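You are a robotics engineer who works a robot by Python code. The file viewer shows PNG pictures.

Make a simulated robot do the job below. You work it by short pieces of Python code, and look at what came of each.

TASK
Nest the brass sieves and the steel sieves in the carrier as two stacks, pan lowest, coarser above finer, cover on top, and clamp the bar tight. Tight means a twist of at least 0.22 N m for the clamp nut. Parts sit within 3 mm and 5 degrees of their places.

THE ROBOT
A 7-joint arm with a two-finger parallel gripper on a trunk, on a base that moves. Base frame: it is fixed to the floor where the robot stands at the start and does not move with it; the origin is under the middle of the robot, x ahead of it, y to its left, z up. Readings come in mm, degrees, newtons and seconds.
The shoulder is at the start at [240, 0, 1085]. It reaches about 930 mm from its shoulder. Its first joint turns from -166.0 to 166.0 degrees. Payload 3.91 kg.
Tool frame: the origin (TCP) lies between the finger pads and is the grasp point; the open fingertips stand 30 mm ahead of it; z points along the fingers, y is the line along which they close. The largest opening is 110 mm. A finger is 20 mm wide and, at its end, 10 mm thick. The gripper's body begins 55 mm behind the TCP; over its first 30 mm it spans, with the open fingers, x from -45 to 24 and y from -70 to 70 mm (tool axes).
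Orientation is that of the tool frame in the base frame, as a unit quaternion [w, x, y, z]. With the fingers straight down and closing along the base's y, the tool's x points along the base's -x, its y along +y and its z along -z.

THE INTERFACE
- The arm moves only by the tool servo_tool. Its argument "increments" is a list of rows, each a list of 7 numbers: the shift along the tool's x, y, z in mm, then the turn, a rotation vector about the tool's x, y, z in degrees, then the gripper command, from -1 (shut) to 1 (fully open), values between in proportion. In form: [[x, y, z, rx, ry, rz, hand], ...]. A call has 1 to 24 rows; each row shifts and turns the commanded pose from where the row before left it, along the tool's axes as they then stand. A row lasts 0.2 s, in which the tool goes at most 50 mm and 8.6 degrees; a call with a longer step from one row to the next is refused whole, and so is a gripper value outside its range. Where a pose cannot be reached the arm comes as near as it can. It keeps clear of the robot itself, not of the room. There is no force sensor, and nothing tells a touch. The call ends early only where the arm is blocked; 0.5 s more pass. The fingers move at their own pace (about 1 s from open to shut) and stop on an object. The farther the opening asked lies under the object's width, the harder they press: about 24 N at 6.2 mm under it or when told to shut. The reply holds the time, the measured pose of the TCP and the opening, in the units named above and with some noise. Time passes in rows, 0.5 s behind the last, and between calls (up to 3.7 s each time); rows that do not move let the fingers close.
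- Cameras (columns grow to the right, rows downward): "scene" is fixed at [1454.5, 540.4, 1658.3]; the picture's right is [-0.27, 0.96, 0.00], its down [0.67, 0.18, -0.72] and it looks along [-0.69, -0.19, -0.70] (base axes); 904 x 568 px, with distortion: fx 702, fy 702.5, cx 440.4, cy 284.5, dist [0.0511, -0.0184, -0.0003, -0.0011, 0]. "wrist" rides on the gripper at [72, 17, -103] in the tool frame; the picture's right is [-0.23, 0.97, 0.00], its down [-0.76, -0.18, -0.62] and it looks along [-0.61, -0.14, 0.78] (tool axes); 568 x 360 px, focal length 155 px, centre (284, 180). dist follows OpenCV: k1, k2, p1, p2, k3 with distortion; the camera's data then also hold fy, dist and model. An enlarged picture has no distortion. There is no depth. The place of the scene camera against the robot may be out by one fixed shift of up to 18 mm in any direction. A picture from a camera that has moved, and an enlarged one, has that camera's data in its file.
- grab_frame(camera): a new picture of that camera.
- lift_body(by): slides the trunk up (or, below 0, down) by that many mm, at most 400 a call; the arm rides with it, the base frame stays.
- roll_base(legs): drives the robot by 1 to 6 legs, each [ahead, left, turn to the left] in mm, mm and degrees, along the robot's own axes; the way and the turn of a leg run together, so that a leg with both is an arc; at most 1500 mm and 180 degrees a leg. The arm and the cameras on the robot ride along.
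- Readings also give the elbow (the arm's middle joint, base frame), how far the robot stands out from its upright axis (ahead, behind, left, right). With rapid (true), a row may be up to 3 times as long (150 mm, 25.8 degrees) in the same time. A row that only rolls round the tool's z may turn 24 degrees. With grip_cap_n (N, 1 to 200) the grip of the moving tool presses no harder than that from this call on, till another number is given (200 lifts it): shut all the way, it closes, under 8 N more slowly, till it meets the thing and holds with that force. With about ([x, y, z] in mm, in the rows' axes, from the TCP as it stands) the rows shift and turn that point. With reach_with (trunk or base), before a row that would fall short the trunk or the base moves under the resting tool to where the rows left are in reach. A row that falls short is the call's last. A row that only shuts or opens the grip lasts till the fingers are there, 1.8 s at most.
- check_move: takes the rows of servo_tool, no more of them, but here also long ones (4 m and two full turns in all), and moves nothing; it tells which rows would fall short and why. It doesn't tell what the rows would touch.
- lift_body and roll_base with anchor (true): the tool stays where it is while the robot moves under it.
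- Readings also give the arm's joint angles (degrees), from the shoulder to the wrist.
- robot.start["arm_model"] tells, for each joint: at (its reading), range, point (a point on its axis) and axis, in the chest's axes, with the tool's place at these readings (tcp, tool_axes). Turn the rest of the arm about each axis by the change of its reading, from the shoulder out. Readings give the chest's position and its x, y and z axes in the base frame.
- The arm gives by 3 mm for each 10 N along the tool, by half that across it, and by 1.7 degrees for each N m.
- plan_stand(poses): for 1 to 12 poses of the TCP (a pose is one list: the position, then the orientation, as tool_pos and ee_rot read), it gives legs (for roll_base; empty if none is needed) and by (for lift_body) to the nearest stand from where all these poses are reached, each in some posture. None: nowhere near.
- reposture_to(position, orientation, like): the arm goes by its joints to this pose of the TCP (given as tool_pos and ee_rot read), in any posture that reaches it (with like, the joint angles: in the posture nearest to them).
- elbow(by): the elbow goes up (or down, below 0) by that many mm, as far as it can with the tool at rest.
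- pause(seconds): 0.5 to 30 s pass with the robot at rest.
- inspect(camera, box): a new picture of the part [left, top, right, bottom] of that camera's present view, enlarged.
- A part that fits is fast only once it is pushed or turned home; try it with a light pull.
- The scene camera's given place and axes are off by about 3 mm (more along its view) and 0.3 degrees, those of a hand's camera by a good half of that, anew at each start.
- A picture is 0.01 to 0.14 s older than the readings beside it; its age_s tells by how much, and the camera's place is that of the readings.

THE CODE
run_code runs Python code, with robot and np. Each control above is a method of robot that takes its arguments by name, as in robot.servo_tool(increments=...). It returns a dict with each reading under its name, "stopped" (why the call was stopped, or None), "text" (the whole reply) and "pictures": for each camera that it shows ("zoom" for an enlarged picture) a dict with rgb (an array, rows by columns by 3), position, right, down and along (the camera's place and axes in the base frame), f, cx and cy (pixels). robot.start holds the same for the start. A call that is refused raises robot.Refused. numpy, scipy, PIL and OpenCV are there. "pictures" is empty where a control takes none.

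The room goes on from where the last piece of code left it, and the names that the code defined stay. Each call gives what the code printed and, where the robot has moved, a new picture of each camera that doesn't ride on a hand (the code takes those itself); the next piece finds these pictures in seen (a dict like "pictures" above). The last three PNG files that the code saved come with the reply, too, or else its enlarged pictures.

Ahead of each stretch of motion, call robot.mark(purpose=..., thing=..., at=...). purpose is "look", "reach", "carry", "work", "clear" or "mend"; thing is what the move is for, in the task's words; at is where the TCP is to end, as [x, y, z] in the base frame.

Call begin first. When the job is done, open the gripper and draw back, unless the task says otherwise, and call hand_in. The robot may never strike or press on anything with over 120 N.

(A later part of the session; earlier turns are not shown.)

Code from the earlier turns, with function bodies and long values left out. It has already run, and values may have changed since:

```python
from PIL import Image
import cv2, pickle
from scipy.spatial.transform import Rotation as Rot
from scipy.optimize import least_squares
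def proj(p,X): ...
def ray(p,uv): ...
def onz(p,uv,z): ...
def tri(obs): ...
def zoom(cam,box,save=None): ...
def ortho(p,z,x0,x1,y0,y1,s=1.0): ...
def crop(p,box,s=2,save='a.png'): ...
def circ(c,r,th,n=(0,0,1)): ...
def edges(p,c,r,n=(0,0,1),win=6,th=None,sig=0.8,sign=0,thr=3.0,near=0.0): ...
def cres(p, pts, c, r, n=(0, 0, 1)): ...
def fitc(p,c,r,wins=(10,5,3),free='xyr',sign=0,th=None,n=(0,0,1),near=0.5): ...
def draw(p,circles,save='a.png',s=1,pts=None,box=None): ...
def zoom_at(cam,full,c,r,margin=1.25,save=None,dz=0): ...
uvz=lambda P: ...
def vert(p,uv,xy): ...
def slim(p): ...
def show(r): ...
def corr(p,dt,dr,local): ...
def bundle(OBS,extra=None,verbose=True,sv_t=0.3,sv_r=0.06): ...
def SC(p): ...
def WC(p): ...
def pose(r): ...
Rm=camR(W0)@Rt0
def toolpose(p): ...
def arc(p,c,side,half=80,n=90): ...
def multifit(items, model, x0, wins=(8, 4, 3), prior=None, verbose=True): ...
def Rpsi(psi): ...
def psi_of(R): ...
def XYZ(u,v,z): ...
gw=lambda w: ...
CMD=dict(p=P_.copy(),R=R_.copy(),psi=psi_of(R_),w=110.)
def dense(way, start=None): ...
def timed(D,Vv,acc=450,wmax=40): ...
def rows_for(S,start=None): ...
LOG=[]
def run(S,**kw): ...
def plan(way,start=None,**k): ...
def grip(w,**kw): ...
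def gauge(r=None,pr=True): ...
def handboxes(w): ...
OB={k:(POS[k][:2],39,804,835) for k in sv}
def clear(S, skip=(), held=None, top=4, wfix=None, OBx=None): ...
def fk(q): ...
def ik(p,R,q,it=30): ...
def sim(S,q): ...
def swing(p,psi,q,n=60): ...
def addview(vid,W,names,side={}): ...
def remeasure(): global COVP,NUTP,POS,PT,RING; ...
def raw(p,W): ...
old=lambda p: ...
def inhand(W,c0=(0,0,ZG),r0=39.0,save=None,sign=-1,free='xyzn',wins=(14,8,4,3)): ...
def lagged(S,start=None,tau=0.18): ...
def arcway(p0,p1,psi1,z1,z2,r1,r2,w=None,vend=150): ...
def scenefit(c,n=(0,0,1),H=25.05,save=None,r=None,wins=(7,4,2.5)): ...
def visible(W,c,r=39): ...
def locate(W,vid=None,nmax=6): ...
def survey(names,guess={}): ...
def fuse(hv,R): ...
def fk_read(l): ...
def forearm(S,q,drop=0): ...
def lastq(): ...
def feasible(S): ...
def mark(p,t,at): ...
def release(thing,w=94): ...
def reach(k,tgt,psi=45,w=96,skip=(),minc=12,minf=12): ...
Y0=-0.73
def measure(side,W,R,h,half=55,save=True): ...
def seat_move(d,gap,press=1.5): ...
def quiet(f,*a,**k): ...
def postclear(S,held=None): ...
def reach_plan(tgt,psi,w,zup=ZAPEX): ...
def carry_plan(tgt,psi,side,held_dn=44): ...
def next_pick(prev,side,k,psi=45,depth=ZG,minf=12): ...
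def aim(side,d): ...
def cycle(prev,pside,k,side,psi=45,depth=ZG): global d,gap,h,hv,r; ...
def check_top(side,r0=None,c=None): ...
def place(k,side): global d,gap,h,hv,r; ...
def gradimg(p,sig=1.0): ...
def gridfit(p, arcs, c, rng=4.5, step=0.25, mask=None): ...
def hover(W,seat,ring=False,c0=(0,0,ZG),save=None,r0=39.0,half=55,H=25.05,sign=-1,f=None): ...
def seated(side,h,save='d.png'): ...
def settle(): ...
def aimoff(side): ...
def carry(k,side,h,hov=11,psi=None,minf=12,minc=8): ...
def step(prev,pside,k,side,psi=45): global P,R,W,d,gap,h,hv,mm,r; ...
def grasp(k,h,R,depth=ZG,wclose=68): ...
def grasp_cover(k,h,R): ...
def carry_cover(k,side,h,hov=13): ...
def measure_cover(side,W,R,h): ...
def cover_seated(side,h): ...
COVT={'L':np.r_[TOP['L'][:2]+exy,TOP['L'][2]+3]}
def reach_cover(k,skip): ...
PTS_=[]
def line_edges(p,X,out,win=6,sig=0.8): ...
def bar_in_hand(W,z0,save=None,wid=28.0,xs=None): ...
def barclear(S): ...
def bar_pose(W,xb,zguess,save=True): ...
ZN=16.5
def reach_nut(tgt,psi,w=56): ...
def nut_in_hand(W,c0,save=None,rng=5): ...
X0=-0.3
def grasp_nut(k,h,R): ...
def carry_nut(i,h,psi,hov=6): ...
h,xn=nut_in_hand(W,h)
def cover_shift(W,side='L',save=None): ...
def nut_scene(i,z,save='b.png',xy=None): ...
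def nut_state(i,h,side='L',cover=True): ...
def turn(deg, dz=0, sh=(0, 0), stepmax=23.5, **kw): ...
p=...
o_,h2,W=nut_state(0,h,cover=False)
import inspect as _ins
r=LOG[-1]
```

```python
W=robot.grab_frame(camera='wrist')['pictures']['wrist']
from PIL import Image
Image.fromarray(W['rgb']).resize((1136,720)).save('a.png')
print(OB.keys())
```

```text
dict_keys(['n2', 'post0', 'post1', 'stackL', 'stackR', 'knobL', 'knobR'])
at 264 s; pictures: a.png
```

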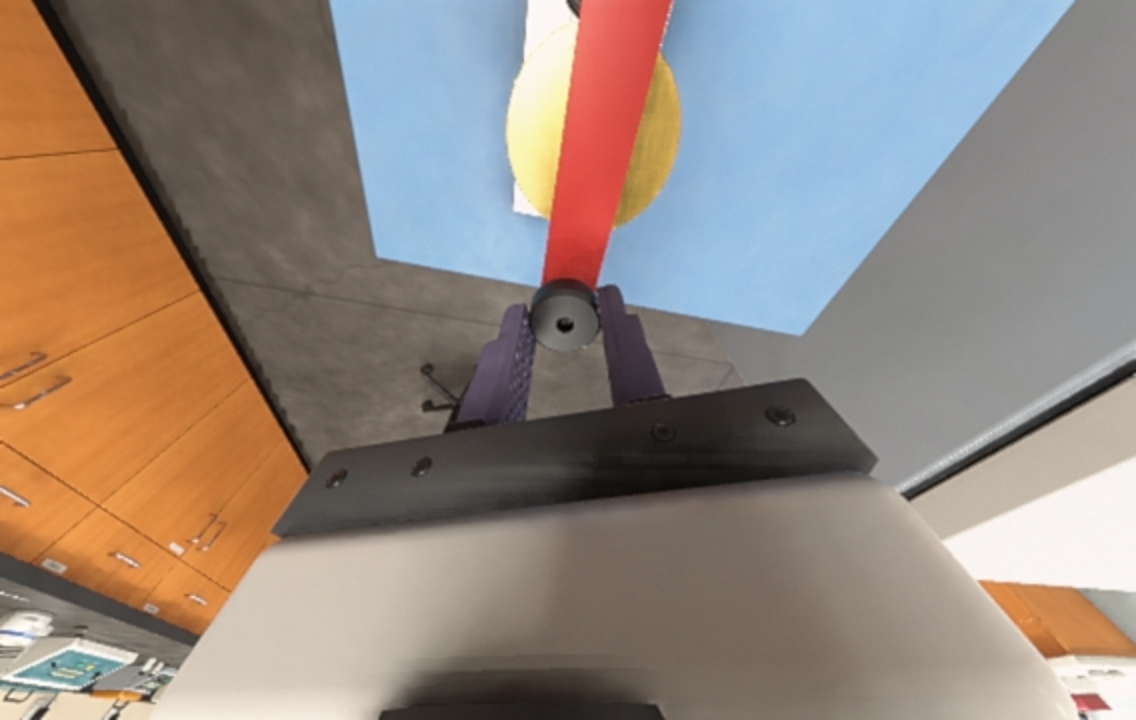

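```python
def rollback(psi_to,w=46,dz=0,sh=(0,0)):
    p=CMD['p'].copy(); a0=CMD['psi']; n=int(np.ceil(abs(psi_to-a0)/23.5)); f=np.arange(1,n+1)/n
    S=[np.r_[p,a0,w]]+[np.r_[p+np.r_[np.array(sh)*t,dz*t],a0+(psi_to-a0)*t,w] for t in f]
    return run(np.array(S))
print(np.round(rows_for(np.array([np.r_[CMD['p'],CMD['psi'],46]])),6))
mark('work','clamp nut',CMD['p'])
r=rollback(252)
W,P,R=gauge(r); print(LOG[-1]['chest axes'][2], r["joints allow a turn about the tool's z of"])
h,xn=nut_in_hand(W,(X0,Y0,15.3),'c.png')
nut_scene(0,1049.5)
```

```text
[[ 0.    0.    0.    0.    0.    0.   -0.16]]
tcp uvz [ 872.88 -380.77 1061.99] err [ 0.17  1.08 -0.87] rot err [-0.18 -0.15  0.32]
 w 46.2 J [18.4, 107.8, 99.0, 65.7, 70.2, 89.2, -156.2] elbow [ 802.87  -28.88 1256.7 ] read-gauge [ 1.02 -1.73  0.61] t 268.1
[0.0, 0.0, 1.0] [330.0, -20.0]
[ 948.55  -71.27 1047.99] [('h', 145, 159, 0.13), ('o', 63, 70, 0.15), ('o', 90, 90, 0.13)]
nut in hand [-0.32 -1.17 14.01] world [ 948.55  -71.27 1047.99]
[950.55 -71.44] [('h', 180, 180, 0.1)]
scene: offset at z 1049.5 [0.11 0.01]  z if on the stud axis 1049.44 cross -0.08
at 268 s; pictures: scene, c.png, b.png
```

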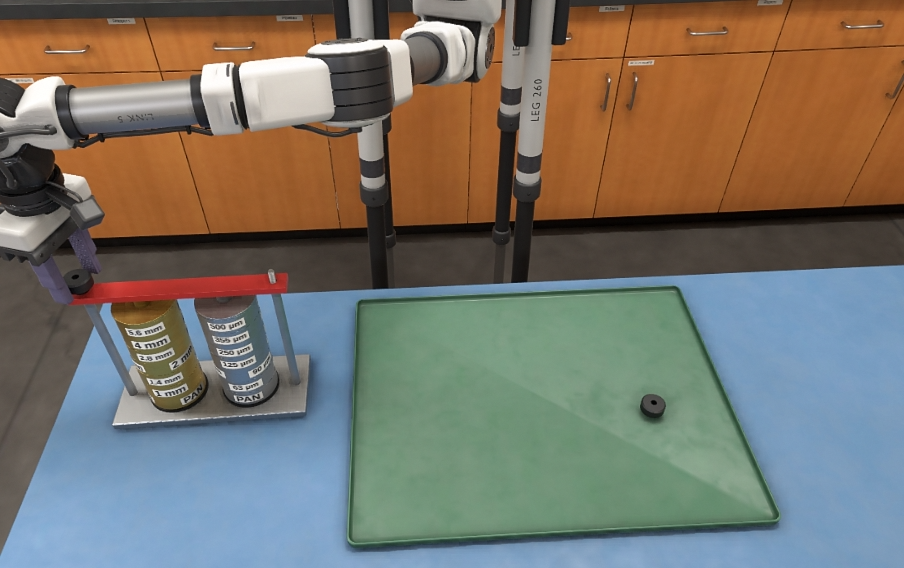

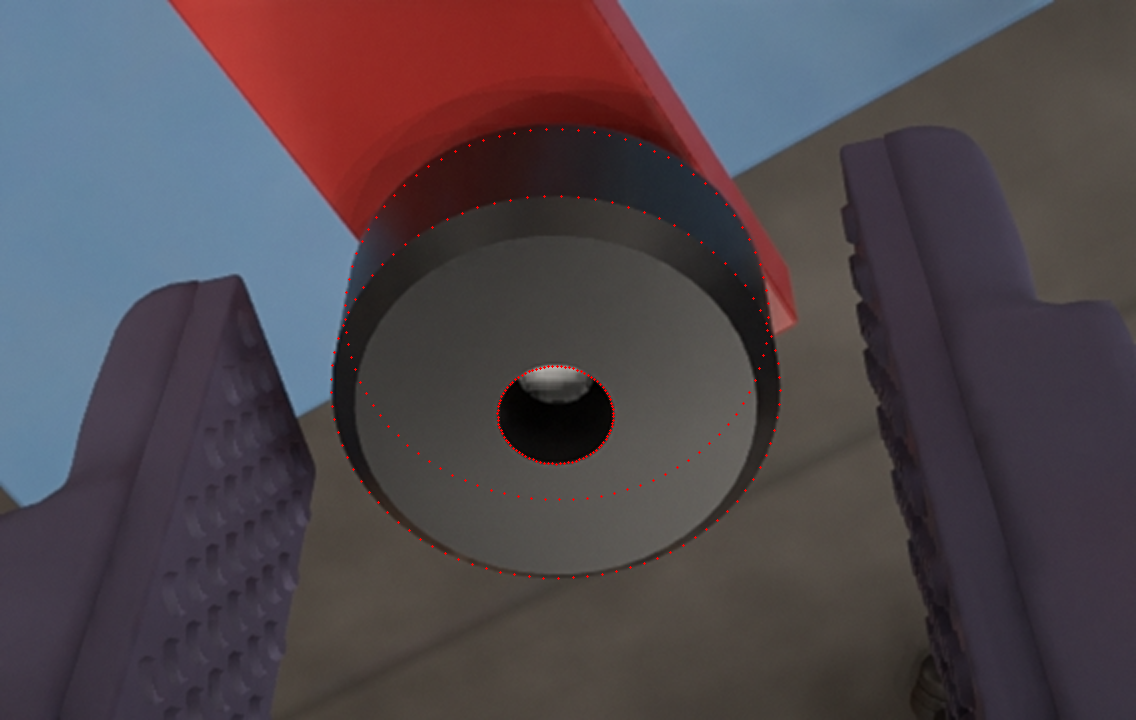

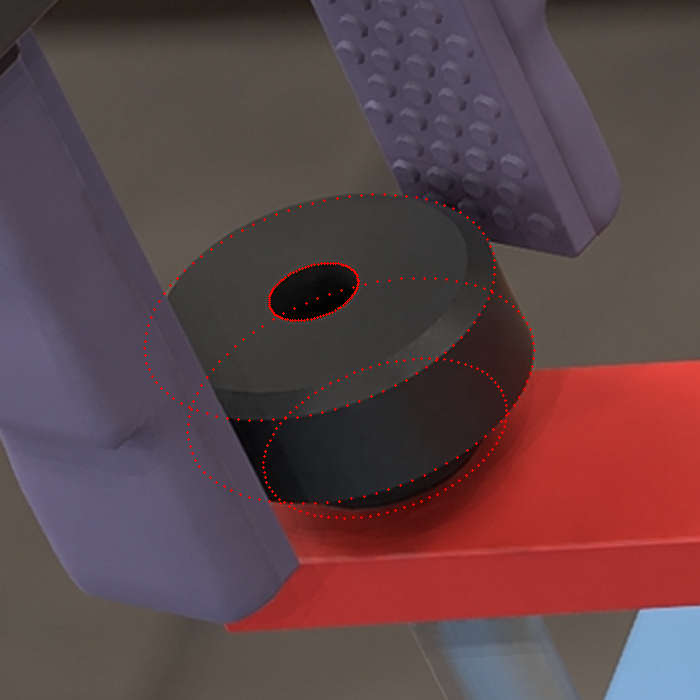

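```python
BOXN=[240,258,310,312]
ref_near=zoom('scene',BOXN)
def stroke(psi_to,dz=None,w=24):
    p=CMD['p'].copy(); a0=CMD['psi']; deg=a0-psi_to; n=int(np.ceil(abs(deg)/23.5)); f=np.arange(1,n+1)/n
    dz=-1.25*deg/360 if dz is None else dz
    S=([np.r_[p,a0,w]] if CMD['w']!=w else [])+[np.r_[p+[0,0,dz*t],a0-deg*t,w] for t in f]
    return run(np.array(S))
def shift_of(a,b):
    A=a['rgb'].astype(np.float32); B=b['rgb'].astype(np.float32)
    fa=A[...,0]-0.5*(A[...,1]+A[...,2]); fb=B[...,0]-0.5*(B[...,1]+B[...,2])
    M=np.eye(2,3,dtype=np.float32); cc,M=cv2.findTransformECC(fa,fb,M,cv2.MOTION_TRANSLATION,(3,100,1e-6),None,5)
    return M[:,2]/a['f']*np.linalg.norm(np.array(a['position'])-PTS_[1]),cc
mark('work','clamp nut',CMD['p']-[0,0,1.1])
r=stroke(-66)
W,P,R=gauge(r); print(LOG[-1]['chest axes'][2], r["joints allow a turn about the tool's z of"])
h,xn=nut_in_hand(W,(X0,Y0,14),'c.png')
print('bar near end shift (mm, right/down)',shift_of(ref_near,zoom('scene',BOXN)))
```

```text
tcp uvz [ 871.9  -380.59 1062.34] err [-0.82  0.93  0.58] rot err [ 0.03  0.05 -0.37]
 w 33.0 J [18.2, 98.8, 85.1, 65.6, 83.9, 98.1, 160.6] elbow [ 815.83  -29.4  1213.8 ] read-gauge [ 0.81 -0.48 -0.14] t 272.0
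[-0.0002, -0.0001, 1.0] [10.0, -330.0]
[ 948.41  -71.74 1048.27] [('h', 142, 142, 0.16), ('o', 59, 72, 0.19), ('o', 82, 82, 0.13)]
nut in hand [-0.35 -0.69 14.07] world [ 948.41  -71.74 1048.27]
bar near end shift (mm, right/down) (array([-0.01,  0.  ]), 0.9996145314935011)
at 272 s; pictures: scene, c.png
```

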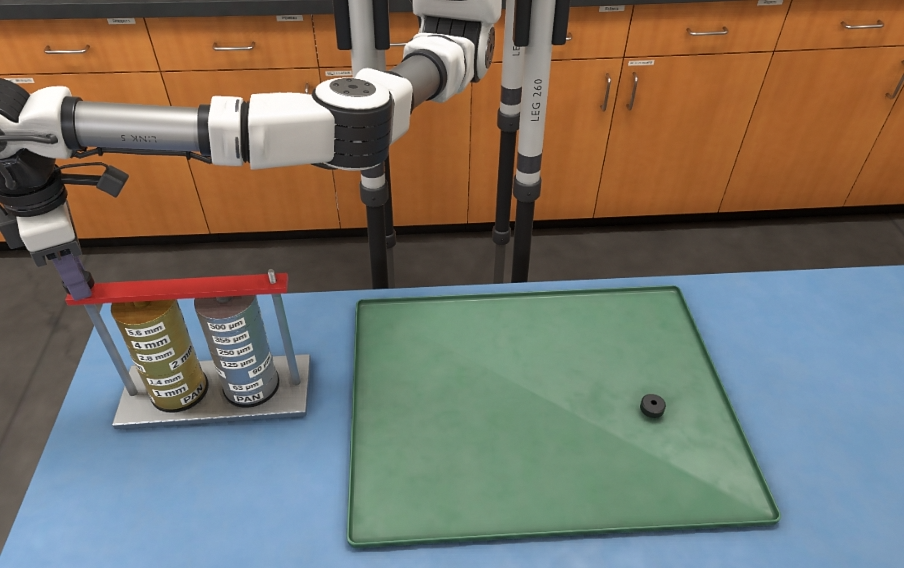

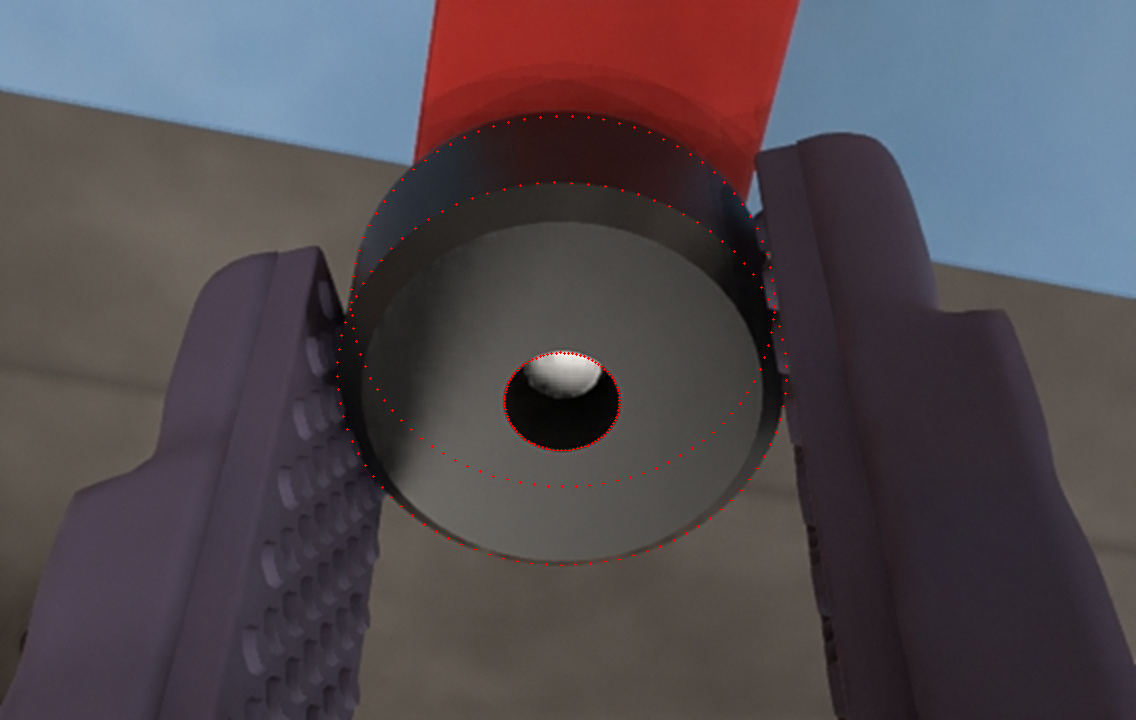

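```python
WREF={'n1a':(W,P,R,zoom('wrist',[150,0,450,190]))}
mark('work','clamp nut',CMD['p']+[0.4,-0.3,1.0])
r=rollback(252,w=44,dz=1.0,sh=(0.0,0.0))
W,P,R=gauge(r); print(LOG[-1]['chest axes'][2], r["joints allow a turn about the tool's z of"])
h,xn=nut_in_hand(W,(X0,Y0,15.3))
nut_scene(0,1048.3)
print('bar near end shift (mm, right/down)',shift_of(ref_near,zoom('scene',BOXN)))
```

```text
tcp uvz [ 875.1  -382.52 1064.57] err [2.84 0.17 1.81] rot err [-0.14 -0.05  0.28]
 w 44.0 J [18.5, 107.2, 97.8, 65.2, 71.2, 90.3, -156.1] elbow [ 803.69  -27.47 1253.7 ] read-gauge [-1.44 -0.91 -0.27] t 275.9
[0.0, 0.0, 1.0] [330.0, -20.0]
[ 951.2   -71.94 1048.73] [('h', 137, 137, 0.13), ('o', 64, 73, 0.14), ('o', 90, 90, 0.11)]
nut in hand [-0.08 -1.16 15.83] world [ 951.2   -71.94 1048.73]
[950.43 -71.5 ] [('h', 180, 180, 0.13)]
scene: offset at z 1048.3 [-0.02 -0.06]  z if on the stud axis 1048.34 cross -0.02
bar near end shift (mm, right/down) (array([-0.,  0.]), 0.9999500362168872)
at 276 s; pictures: scene, b.png
```

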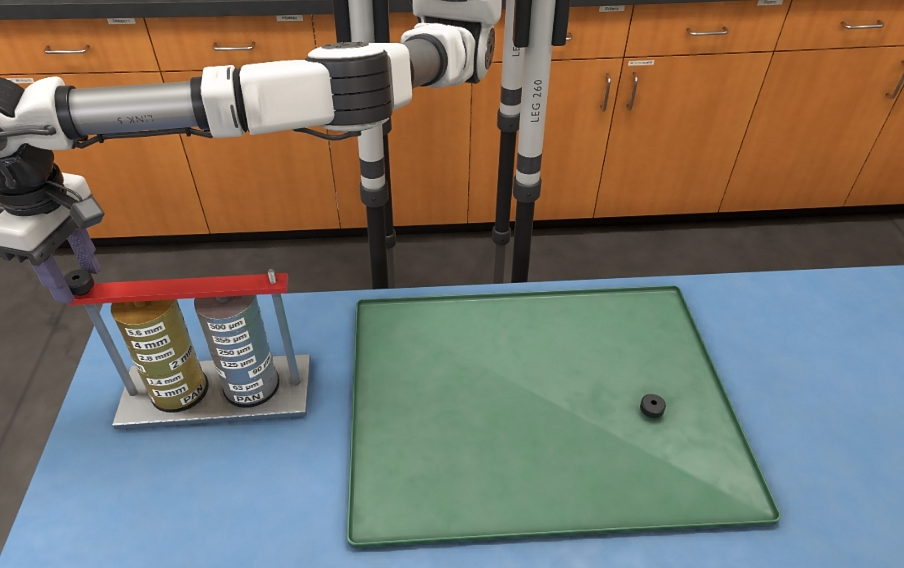

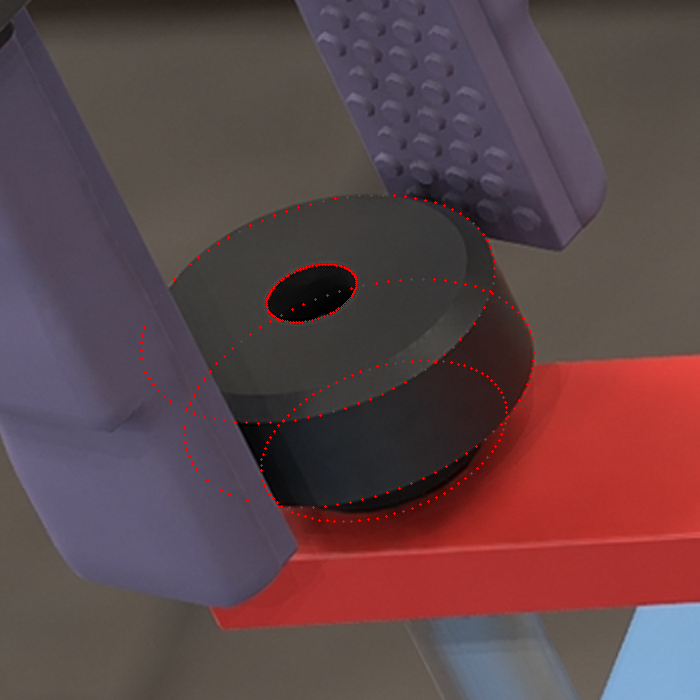

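```python
def yaw_vs(ref,cur=None,box=[150,0,450,190]):
    # rotation of the hand between two wrist pictures at the same commanded pose, from far background features
    a=ref; b=cur or robot.grab_frame(camera='wrist')['pictures']['wrist']
    A=cv2.cvtColor(a['rgb'],cv2.COLOR_RGB2GRAY); B=cv2.cvtColor(b['rgb'],cv2.COLOR_RGB2GRAY)
    m=np.zeros(A.shape,np.uint8); m[:225,:150]=255; m[:170,150:240]=255; m[235:,470:]=255; m[245:,:110]=255; m[:190,400:]=255
    pts=cv2.goodFeaturesToTrack(A,200,0.02,5,mask=m); 
    Bn=np.clip((B.astype(np.float32)-B.mean())/B.std()*A.std()+A.mean(),0,255).astype(np.uint8)
    q,st,_=cv2.calcOpticalFlowPyrLK(A,Bn,pts,None,winSize=(15,15),maxLevel=2); ok=st[:,0]==1
    def rays(u): 
        d=np.c_[(u[:,0]-a['cx'])/a['f'],(u[:,1]-a['cy'])/a['f'],np.ones(len(u))]; d/=np.linalg.norm(d,axis=1,keepdims=True); return d@Rm
    da,db=rays(pts[ok,0]),rays(q[ok,0])
    s=least_squares(lambda x:(Rot.from_rotvec(x).apply(db)-da).ravel()*a['f'],np.zeros(3),loss='cauchy',f_scale=0.15)
    print('hand turned vs ref (tool axes, deg; +z = further clockwise)',np.degrees(s.x).round(3),'n',ok.sum(),'rms',round(float(np.sqrt(np.median(s.fun**2))),3)); return np.degrees(s.x)
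print(Rm)
mark('work','clamp nut',CMD['p']-[0,0,1.1])
r=stroke(-66)
W,P,R=gauge(r); print(LOG[-1]['chest axes'][2], r["joints allow a turn about the tool's z of"])
h,xn=nut_in_hand(W,(X0,Y0,15.8),'c.png')
print('bar near end shift (mm, right/down)',shift_of(ref_near,zoom('scene',BOXN)))
yaw_vs(WREF['n1a'][0],W); WREF['n1b']=(W,P,R)
```

```text
[[-0.23  0.97 -0.  ]
 [-0.76 -0.18 -0.62]
 [-0.61 -0.14  0.78]]
tcp uvz [ 873.47 -381.38 1063.89] err [0.92 0.7  2.23] rot err [-0.05 -0.19 -0.18]
 w 32.2 J [18.2, 98.8, 84.8, 65.5, 84.2, 98.3, 160.3] elbow [ 809.26  -33.03 1211.1 ] read-gauge [ 0.37 -0.45 -0.19] t 279.8
[-0.0002, 0.0001, 1.0] [10.0, -330.0]
[ 949.91  -71.64 1047.73] [('h', 136, 137, 0.17), ('o', 71, 76, 0.2), ('o', 78, 78, 0.14)]
nut in hand [ 0.12 -0.67 16.16] world [ 949.91  -71.64 1047.73]
bar near end shift (mm, right/down) (array([-0.,  0.]), 0.9996799772605807)
hand turned vs ref (tool axes, deg; +z = further clockwise) [ 0.01  0.01 -0.25] n 113 rms 0.032
at 280 s; pictures: scene, c.png
```

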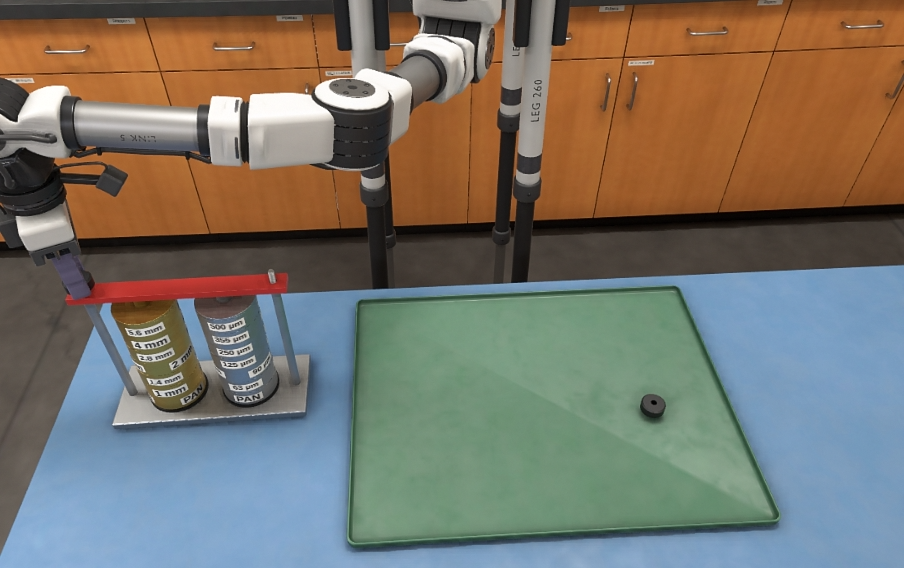

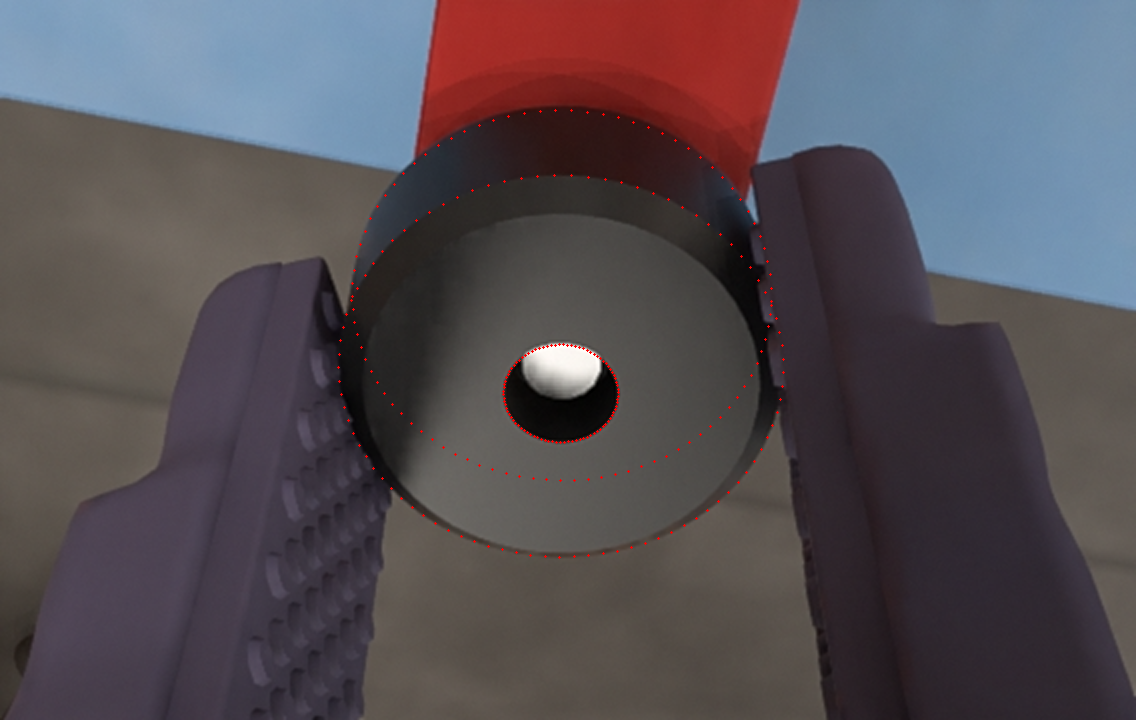

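```python
mark('work','clamp nut',CMD['p'])
Wa=robot.grab_frame(camera='wrist')['pictures']['wrist']
r=grip(44); yaw_vs(Wa); print(r['joint angles'])
r=rollback(252,w=44)
W,P,R=gauge(r); print(LOG[-1]['chest axes'][2], r["joints allow a turn about the tool's z of"])
h,xn=nut_in_hand(W,(X0,Y0,15.8))
nut_scene(0,1047.3)
print('bar near end shift (mm, right/down)',shift_of(ref_near,zoom('scene',BOXN)))
```

```text
hand turned vs ref (tool axes, deg; +z = further clockwise) [-0.06 -0.14  0.17] n 106 rms 0.032
[18.2, 98.8, 84.8, 65.6, 84.2, 98.3, 159.8]
tcp uvz [ 873.35 -379.36 1061.01] err [ 0.15  2.57 -0.64] rot err [-0.06  0.13  0.07]
 w 44.3 J [18.3, 107.2, 98.3, 65.7, 70.8, 89.8, -156.0] elbow [ 804.62  -28.44 1259.5 ] read-gauge [ 0.04 -1.01  1.59] t 284.0
[0.0, 0.0, 1.0] [330.0, -20.0]
[ 949.08  -70.41 1045.79] [('h', 133, 135, 0.1), ('o', 59, 72, 0.15), ('o', 90, 90, 0.11)]
nut in hand [-1.   -0.57 15.22] world [ 949.08  -70.41 1045.79]
[950.52 -71.45] [('h', 156, 165, 0.16)]
scene: offset at z 1047.3 [ 0.07 -0.  ]  z if on the stud axis 1047.27 cross -0.06
bar near end shift (mm, right/down) (array([-0.,  0.]), 0.9999475611002785)
at 284 s; pictures: scene, b.png
```

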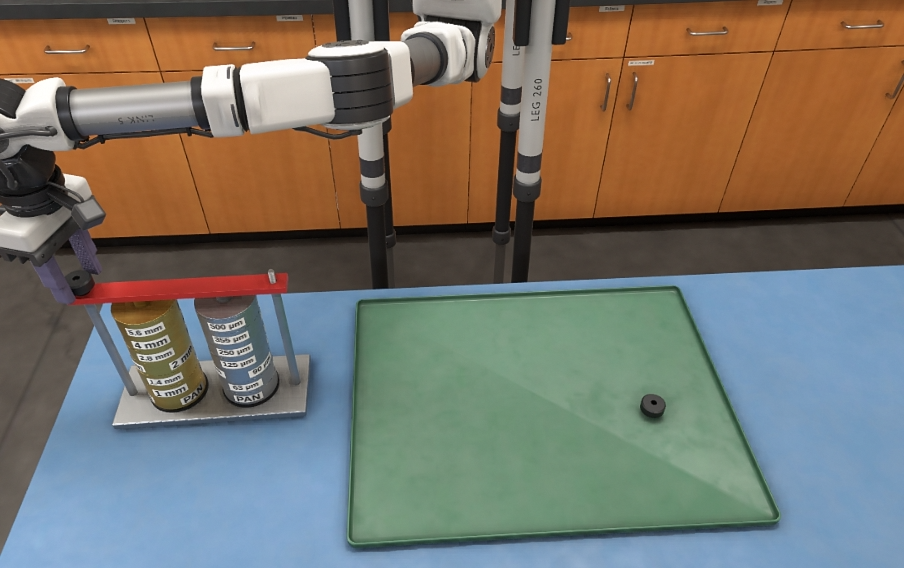

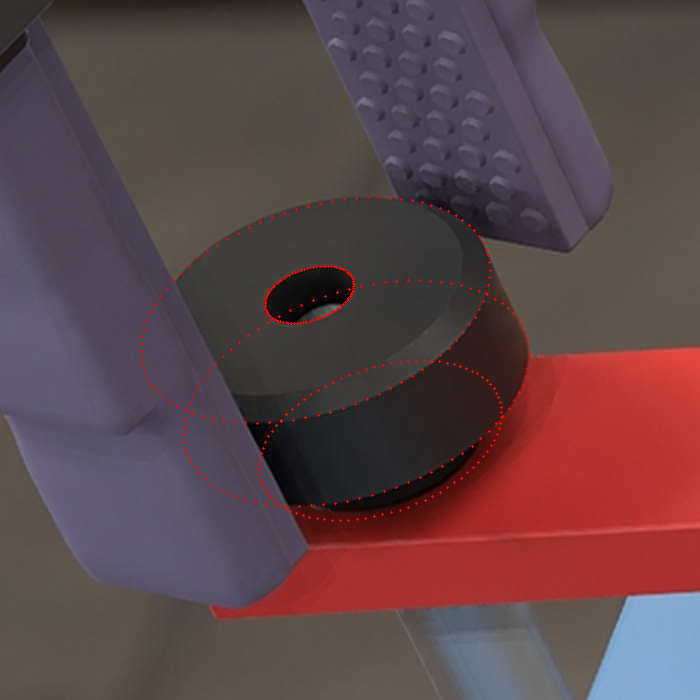

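```python
BOXC=[100,330,330,440]
ref_car=zoom('scene',BOXC)
def shift_gray(a,b):
    A=cv2.cvtColor(a['rgb'],cv2.COLOR_RGB2GRAY).astype(np.float32); B=cv2.cvtColor(b['rgb'],cv2.COLOR_RGB2GRAY).astype(np.float32)
    M=np.eye(2,3,dtype=np.float32); cc,M=cv2.findTransformECC(A,B,M,cv2.MOTION_EUCLIDEAN,(3,100,1e-6),None,5)
    return (M[:,2]/a['f']*1150).round(2),round(float(np.degrees(M[1,0])),3),round(cc,4)
def state(i,z):
    r=LOG[-1]; W,P,R=gauge(r); print(r['chest axes'][2], r["joints allow a turn about the tool's z of"])
    nut_scene(i,z)
    print('bar near end shift',shift_of(ref_near,zoom('scene',BOXN)),'carrier',shift_gray(ref_car,zoom('scene',BOXC)))
    return W
mark('work','clamp nut',CMD['p']-[0,0,0.8])
r=stroke(68)
W=state(0,1046.7)
h,xn=nut_in_hand(W,(X0,Y0,15.4),'c.png')
```

```text
tcp uvz [ 871.96 -383.25 1060.95] err [ 0.11 -1.56 -0.06] rot err [ 0.01 -0.1   0.12]
 w 32.8 J [18.2, 101.0, 88.8, 65.6, 80.5, 95.6, 26.3] elbow [ 813.72  -30.88 1224.1 ] read-gauge [1.08 0.11 0.15] t 286.7
[0.0, 0.0, 1.0] [140.0, -200.0]
[950.59 -71.33] [('h', 145, 149, 0.12)]
scene: offset at z 1046.7 [0.15 0.11]  z if on the stud axis 1046.56 cross -0.04
bar near end shift (array([-0.11, -0.7 ]), 0.9962340882737488) carrier (array([-0.03,  0.09], dtype=float32), -0.021, 0.9986)
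[ 950.4   -72.53 1045.69] [('h', 138, 146, 0.22), ('o', 90, 90, 0.15), ('o', 72, 72, 0.16)]
nut in hand [-1.02 -0.71 15.27] world [ 950.4   -72.53 1045.69]
at 287 s; pictures: scene, b.png, c.png
```

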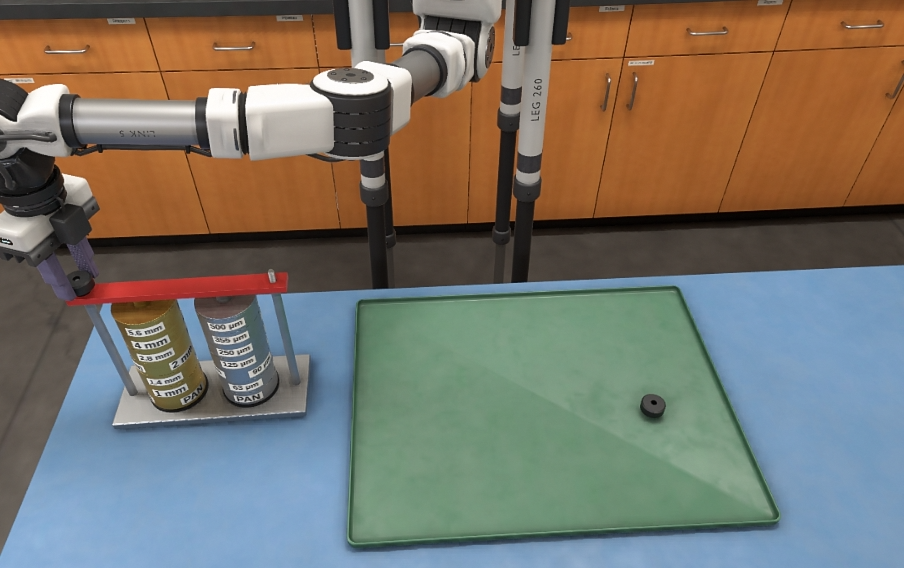

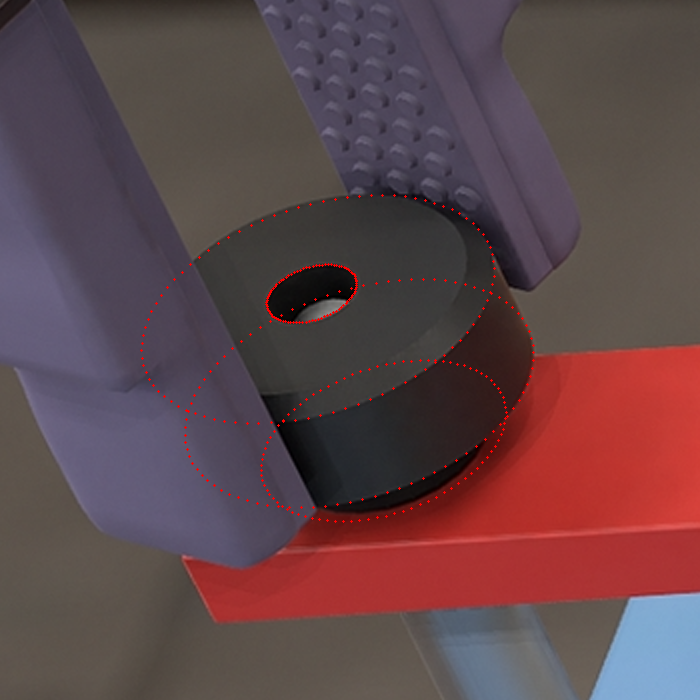

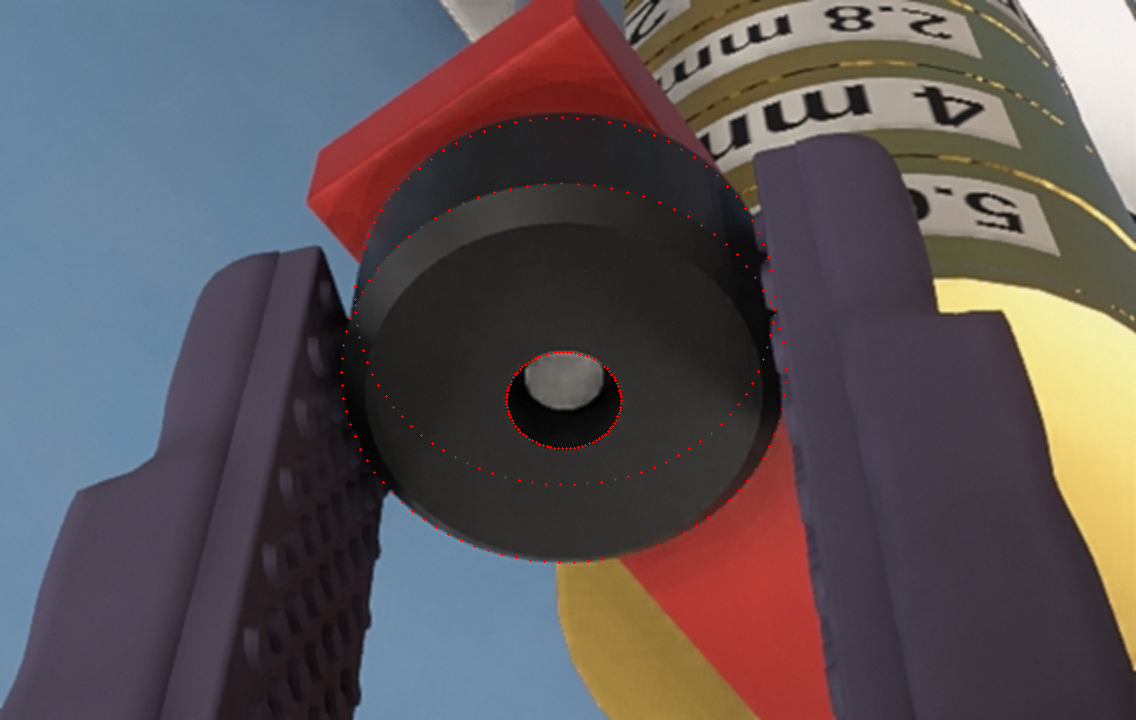

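```python
print(uvz(COVT['L']),uvz(COVT['R']),uvz(PTS_[0]),uvz(PTS_[1]),OB['knobL'])
mark('work','clamp nut',CMD['p']+[0,0,0.25])
r=stroke(68+70)
W=state(0,1046.85)
```

```text
[[ 873.61 -315.59 1000.  ]] [[ 871.41 -212.11 1000.  ]] [[ 873.42 -381.56 1043.07]] [[ 870.66 -146.03 1042.78]] (array([929.06,  -9.48]), 10, 1000, 1016)
tcp uvz [ 874.08 -382.9  1063.05] err [ 2.   -0.53  1.79] rot err [0.05 0.01 0.23]
 w 32.8 J [18.3, 102.2, 90.6, 65.3, 78.8, 94.6, -43.4] elbow [ 808.74  -28.18 1232.4 ] read-gauge [-0.51 -0.61 -1.25] t 287.7
[-0.0001, 0.0001, 1.0] [210.0, -130.0]
[955.93 -65.66] [('h', 54, 72, 0.43)]
scene: offset at z 1046.85 [5.49 5.78]  z if on the stud axis 1040.67 cross -0.6
bar near end shift (array([0.  , 0.03]), 0.9997896683093273) carrier (array([ 0., -0.], dtype=float32), 0.002, 0.998)
at 288 s; pictures: scene, b.png
```

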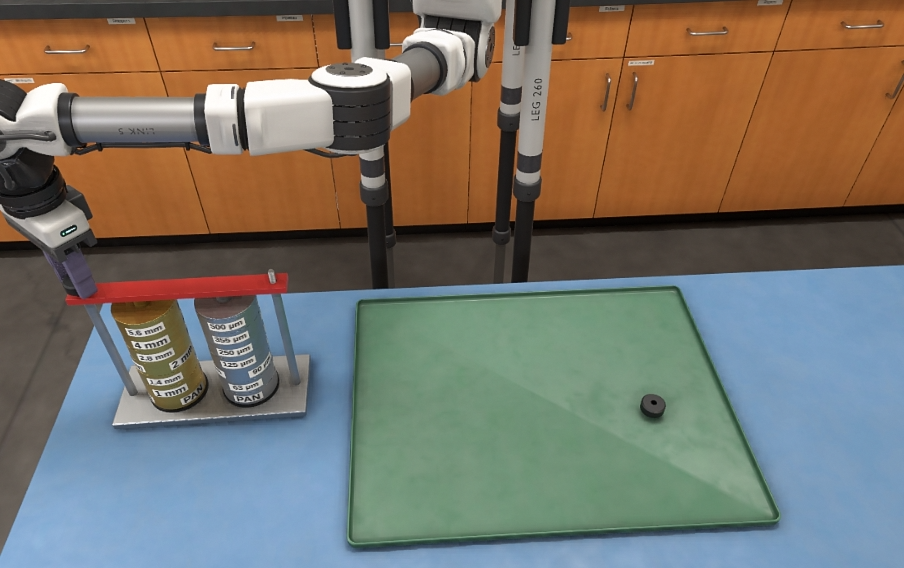

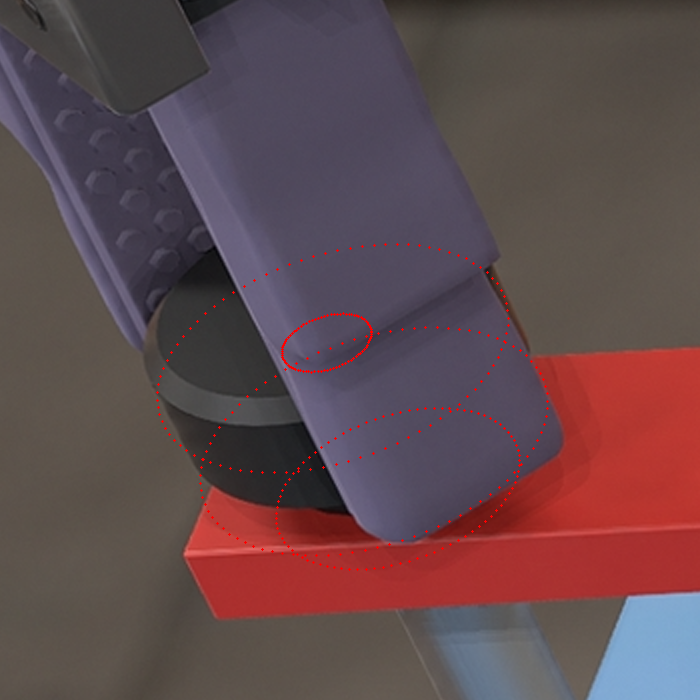

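```python
print(OB); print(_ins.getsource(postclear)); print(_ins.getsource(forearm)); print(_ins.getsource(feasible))
OB['n1']=(PTS_[0][:2].copy(),17,1025,1047)
_w=CMD['w']; CMD['w']=50
S=reach_nut(NUTP['n2']+[0,0,ZN],170)
print(len(S)); print(np.c_[uvz(S[:,:3]),S[:,3:]].round(1))
clear(lagged(S)[1:],skip=('n2',),top=6); print(postclear(S)); fa,q=forearm(S,lastq()); print(feasible(S))
CMD['w']=_w
```

```text
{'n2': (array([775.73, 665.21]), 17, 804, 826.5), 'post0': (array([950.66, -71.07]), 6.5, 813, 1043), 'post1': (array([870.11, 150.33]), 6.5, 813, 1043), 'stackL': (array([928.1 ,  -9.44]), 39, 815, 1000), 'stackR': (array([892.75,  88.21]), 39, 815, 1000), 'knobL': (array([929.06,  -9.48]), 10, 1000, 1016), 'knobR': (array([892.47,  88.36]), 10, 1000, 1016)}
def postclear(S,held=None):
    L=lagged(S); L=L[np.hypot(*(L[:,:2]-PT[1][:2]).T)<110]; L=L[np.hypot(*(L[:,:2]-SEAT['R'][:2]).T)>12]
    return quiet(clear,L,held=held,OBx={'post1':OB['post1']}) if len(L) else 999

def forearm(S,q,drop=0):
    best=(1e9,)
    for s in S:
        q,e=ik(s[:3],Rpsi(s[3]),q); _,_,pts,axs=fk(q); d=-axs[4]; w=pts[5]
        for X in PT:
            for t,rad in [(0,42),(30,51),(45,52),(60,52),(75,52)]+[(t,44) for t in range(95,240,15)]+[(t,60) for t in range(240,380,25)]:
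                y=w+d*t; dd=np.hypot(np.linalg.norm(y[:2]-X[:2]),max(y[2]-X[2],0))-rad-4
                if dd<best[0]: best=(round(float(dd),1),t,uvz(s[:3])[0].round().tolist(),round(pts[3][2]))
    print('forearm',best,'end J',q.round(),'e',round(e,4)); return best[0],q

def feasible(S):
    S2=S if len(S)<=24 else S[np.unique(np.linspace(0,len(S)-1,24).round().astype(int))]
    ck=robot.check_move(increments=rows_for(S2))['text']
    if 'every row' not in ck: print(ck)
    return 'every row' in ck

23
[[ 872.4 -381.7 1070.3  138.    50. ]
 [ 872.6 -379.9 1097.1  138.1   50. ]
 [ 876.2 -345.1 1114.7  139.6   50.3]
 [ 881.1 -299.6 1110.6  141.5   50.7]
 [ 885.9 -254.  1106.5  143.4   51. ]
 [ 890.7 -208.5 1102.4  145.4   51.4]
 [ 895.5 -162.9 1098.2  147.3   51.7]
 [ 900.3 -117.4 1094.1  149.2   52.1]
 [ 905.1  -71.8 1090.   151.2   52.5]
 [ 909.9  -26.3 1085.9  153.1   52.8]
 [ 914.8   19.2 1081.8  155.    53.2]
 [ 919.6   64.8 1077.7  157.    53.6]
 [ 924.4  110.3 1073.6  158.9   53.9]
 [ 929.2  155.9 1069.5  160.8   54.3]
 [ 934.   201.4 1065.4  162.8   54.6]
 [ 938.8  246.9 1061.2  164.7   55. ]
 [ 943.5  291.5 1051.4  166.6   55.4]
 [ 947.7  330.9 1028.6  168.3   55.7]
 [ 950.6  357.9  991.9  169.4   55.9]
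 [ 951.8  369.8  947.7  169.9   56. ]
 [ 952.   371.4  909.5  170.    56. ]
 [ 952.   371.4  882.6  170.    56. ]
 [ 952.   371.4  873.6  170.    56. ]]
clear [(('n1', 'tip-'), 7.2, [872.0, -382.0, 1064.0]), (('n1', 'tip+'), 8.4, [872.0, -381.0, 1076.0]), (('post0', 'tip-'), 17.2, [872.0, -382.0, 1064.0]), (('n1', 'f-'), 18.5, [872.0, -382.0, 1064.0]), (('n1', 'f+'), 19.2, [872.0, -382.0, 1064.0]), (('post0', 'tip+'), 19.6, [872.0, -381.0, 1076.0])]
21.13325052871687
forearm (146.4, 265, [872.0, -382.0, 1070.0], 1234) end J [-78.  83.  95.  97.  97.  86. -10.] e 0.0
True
at 288 s; pictures: scene
```

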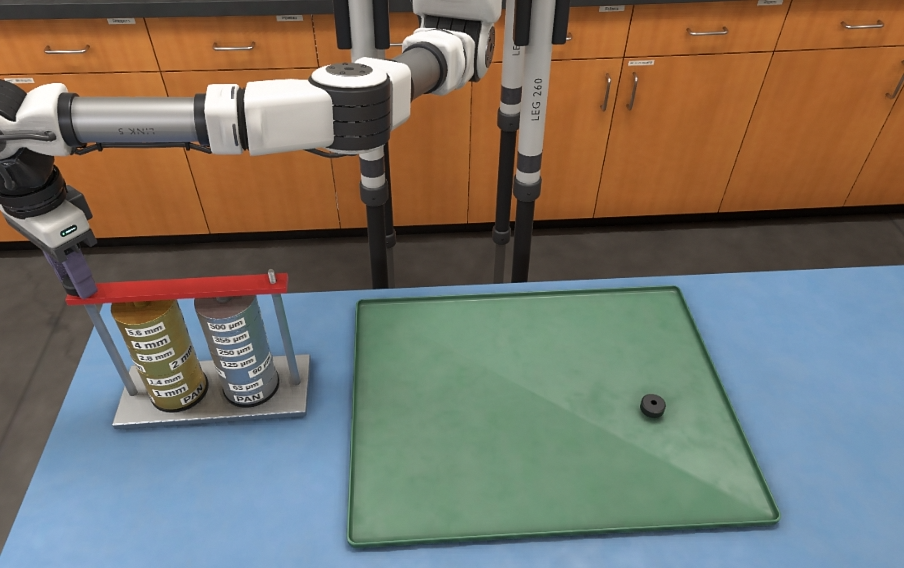

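```python
mark('clear','clamp nut',CMD['p']+[0,0,45]); grip(50)
mark('reach','clamp nut',NUTP['n2']+[0,0,ZN])
r=run(S); W,P,R=settle(); gauge(r)
h,_=nut_in_hand(W,(0,Y0,ZN+31),'c.png')
print('bar near end shift',shift_of(ref_near,zoom('scene',BOXN)),'carrier',shift_gray(ref_car,zoom('scene',BOXC)))
nut_scene(0,1046.85)
```

```text
tcp uvz [951.84 370.57 874.83] err [ 0.13 -0.87  1.2 ] rot err [ 0.06 -0.14 -0.1 ]
 w 55.7 J [-78.3, 84.0, 95.5, 96.9, 96.6, 85.2, -10.3] elbow [ 602.78  461.4  1112.3 ] read-gauge [ 0.53 -0.54 -1.03] t 293.5
[775.94 666.51 827.83] [('h', 180, 180, 0.12), ('o', 90, 90, 0.11), ('o', 90, 90, 0.12)]
nut in hand [ 0.3  -2.1  47.01] world [775.94 666.51 827.83]
bar near end shift (array([ 0.  , -0.02]), 0.9889187887728285) carrier (array([-0.02,  0.  ], dtype=float32), -0.005, 0.9523)
[950.47 -71.49] [('h', 144, 148, 0.12)]
scene: offset at z 1046.85 [ 0.03 -0.05]  z if on the stud axis 1046.87 cross -0.05
at 294 s; pictures: scene, c.png, b.png
```

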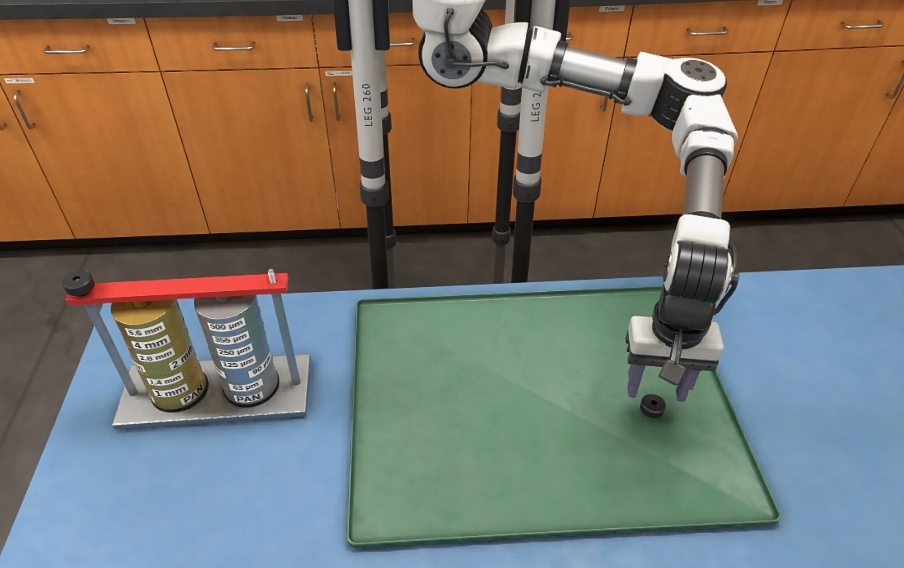

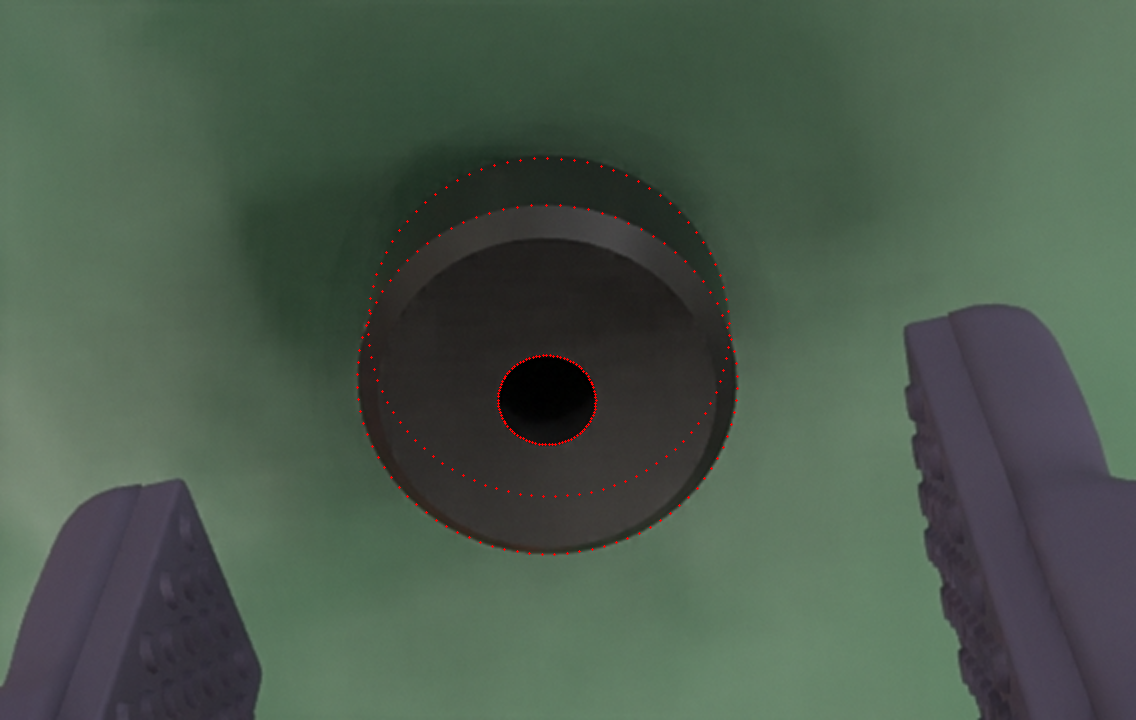

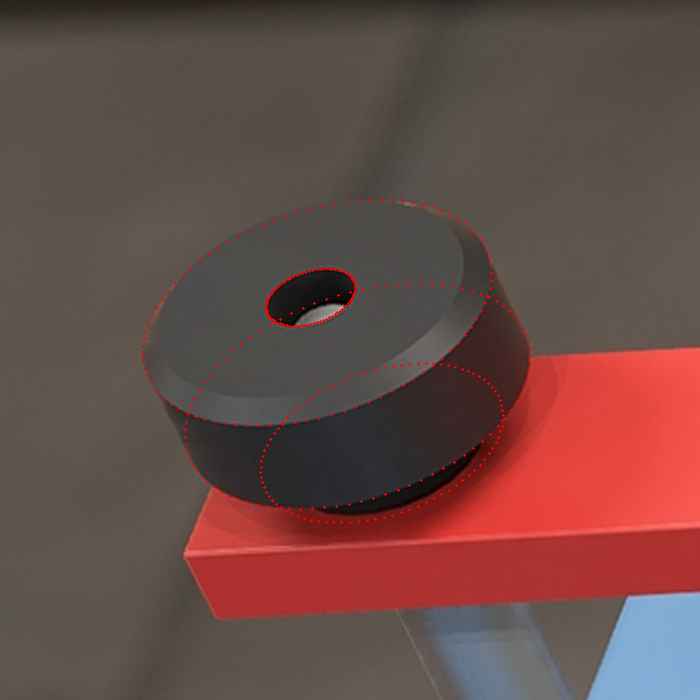

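```python
r,h=grasp_nut('n2',h,R)
r,W,P,R=carry_nut(1,h,250)
print(r["joints allow a turn about the tool's z of"])
h2,xn=nut_in_hand(W,h,'c.png')
try:
    xs=xn+cover_shift(W,'R'); print('wrist offset',xs[:2]-PTS_[1][:2],xs[2])
except Exception as e: print('cover',e); xs=xn
nut_scene(1,xs[2])
```

```text
[776.41 667.17 827.92] [('h', 180, 180, 0.16), ('o', 90, 90, 0.16), ('o', 89, 89, 0.11)]
nut in hand [ 0.43 -1.02 17.21] world [776.41 667.17 827.92]
tcp uvz [952.15 372.2  844.93] err [-0.3   0.05  1.81] rot err [ 0.05 -0.06 -0.08]
 w 32.9 J [-78.1, 81.0, 97.3, 95.6, 99.7, 83.6, -9.7] elbow [ 605.03  459.66 1094.8 ] read-gauge [ 0.88 -0.88 -1.33] t 295.8
[776.42 666.84 828.29] [('h', 180, 180, 0.17), ('o', 90, 90, 0.26), ('o', 90, 90, 0.12)]
nut in hand [ 0.91 -0.71 16.64] world [776.42 666.84 828.29]
18 1000 19.858081355382183
forearm (196.1, 30, [869.0, -147.0, 1086.0], 1295) end J [ -23.  113.   86.  107.   67.   87. -156.] e 0.0
tcp uvz [ 871.49 -147.75 1085.65] err [2.38 0.05 0.01] rot err [ 0.08 -0.15 -0.1 ]
 w 32.9 J [-22.1, 109.6, 84.0, 106.5, 69.7, 90.0, -156.7] elbow [ 819.52  210.47 1279.5 ] read-gauge [0.86 0.01 0.65] t 299.9
[330.0, -20.0]
[ 870.66  149.52 1068.83] [('h', 180, 180, 0.14), ('o', 90, 90, 0.2), ('o', 80, 80, 0.15)]
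nut in hand [ 0.9  -0.74 16.82] world [ 870.66  149.52 1068.83]
cover 114 0.27 shift [1.24 0.95 1.99]
wrist offset [1.91 0.53] 1070.8212880319684
[872.72 150.23] [('h', 142, 161, 0.21)]
scene: offset at z 1070.82 [2.72 0.28]  z if on the stud axis 1068.8 cross -1.28
at 300 s; pictures: scene, c.png, b.png
```

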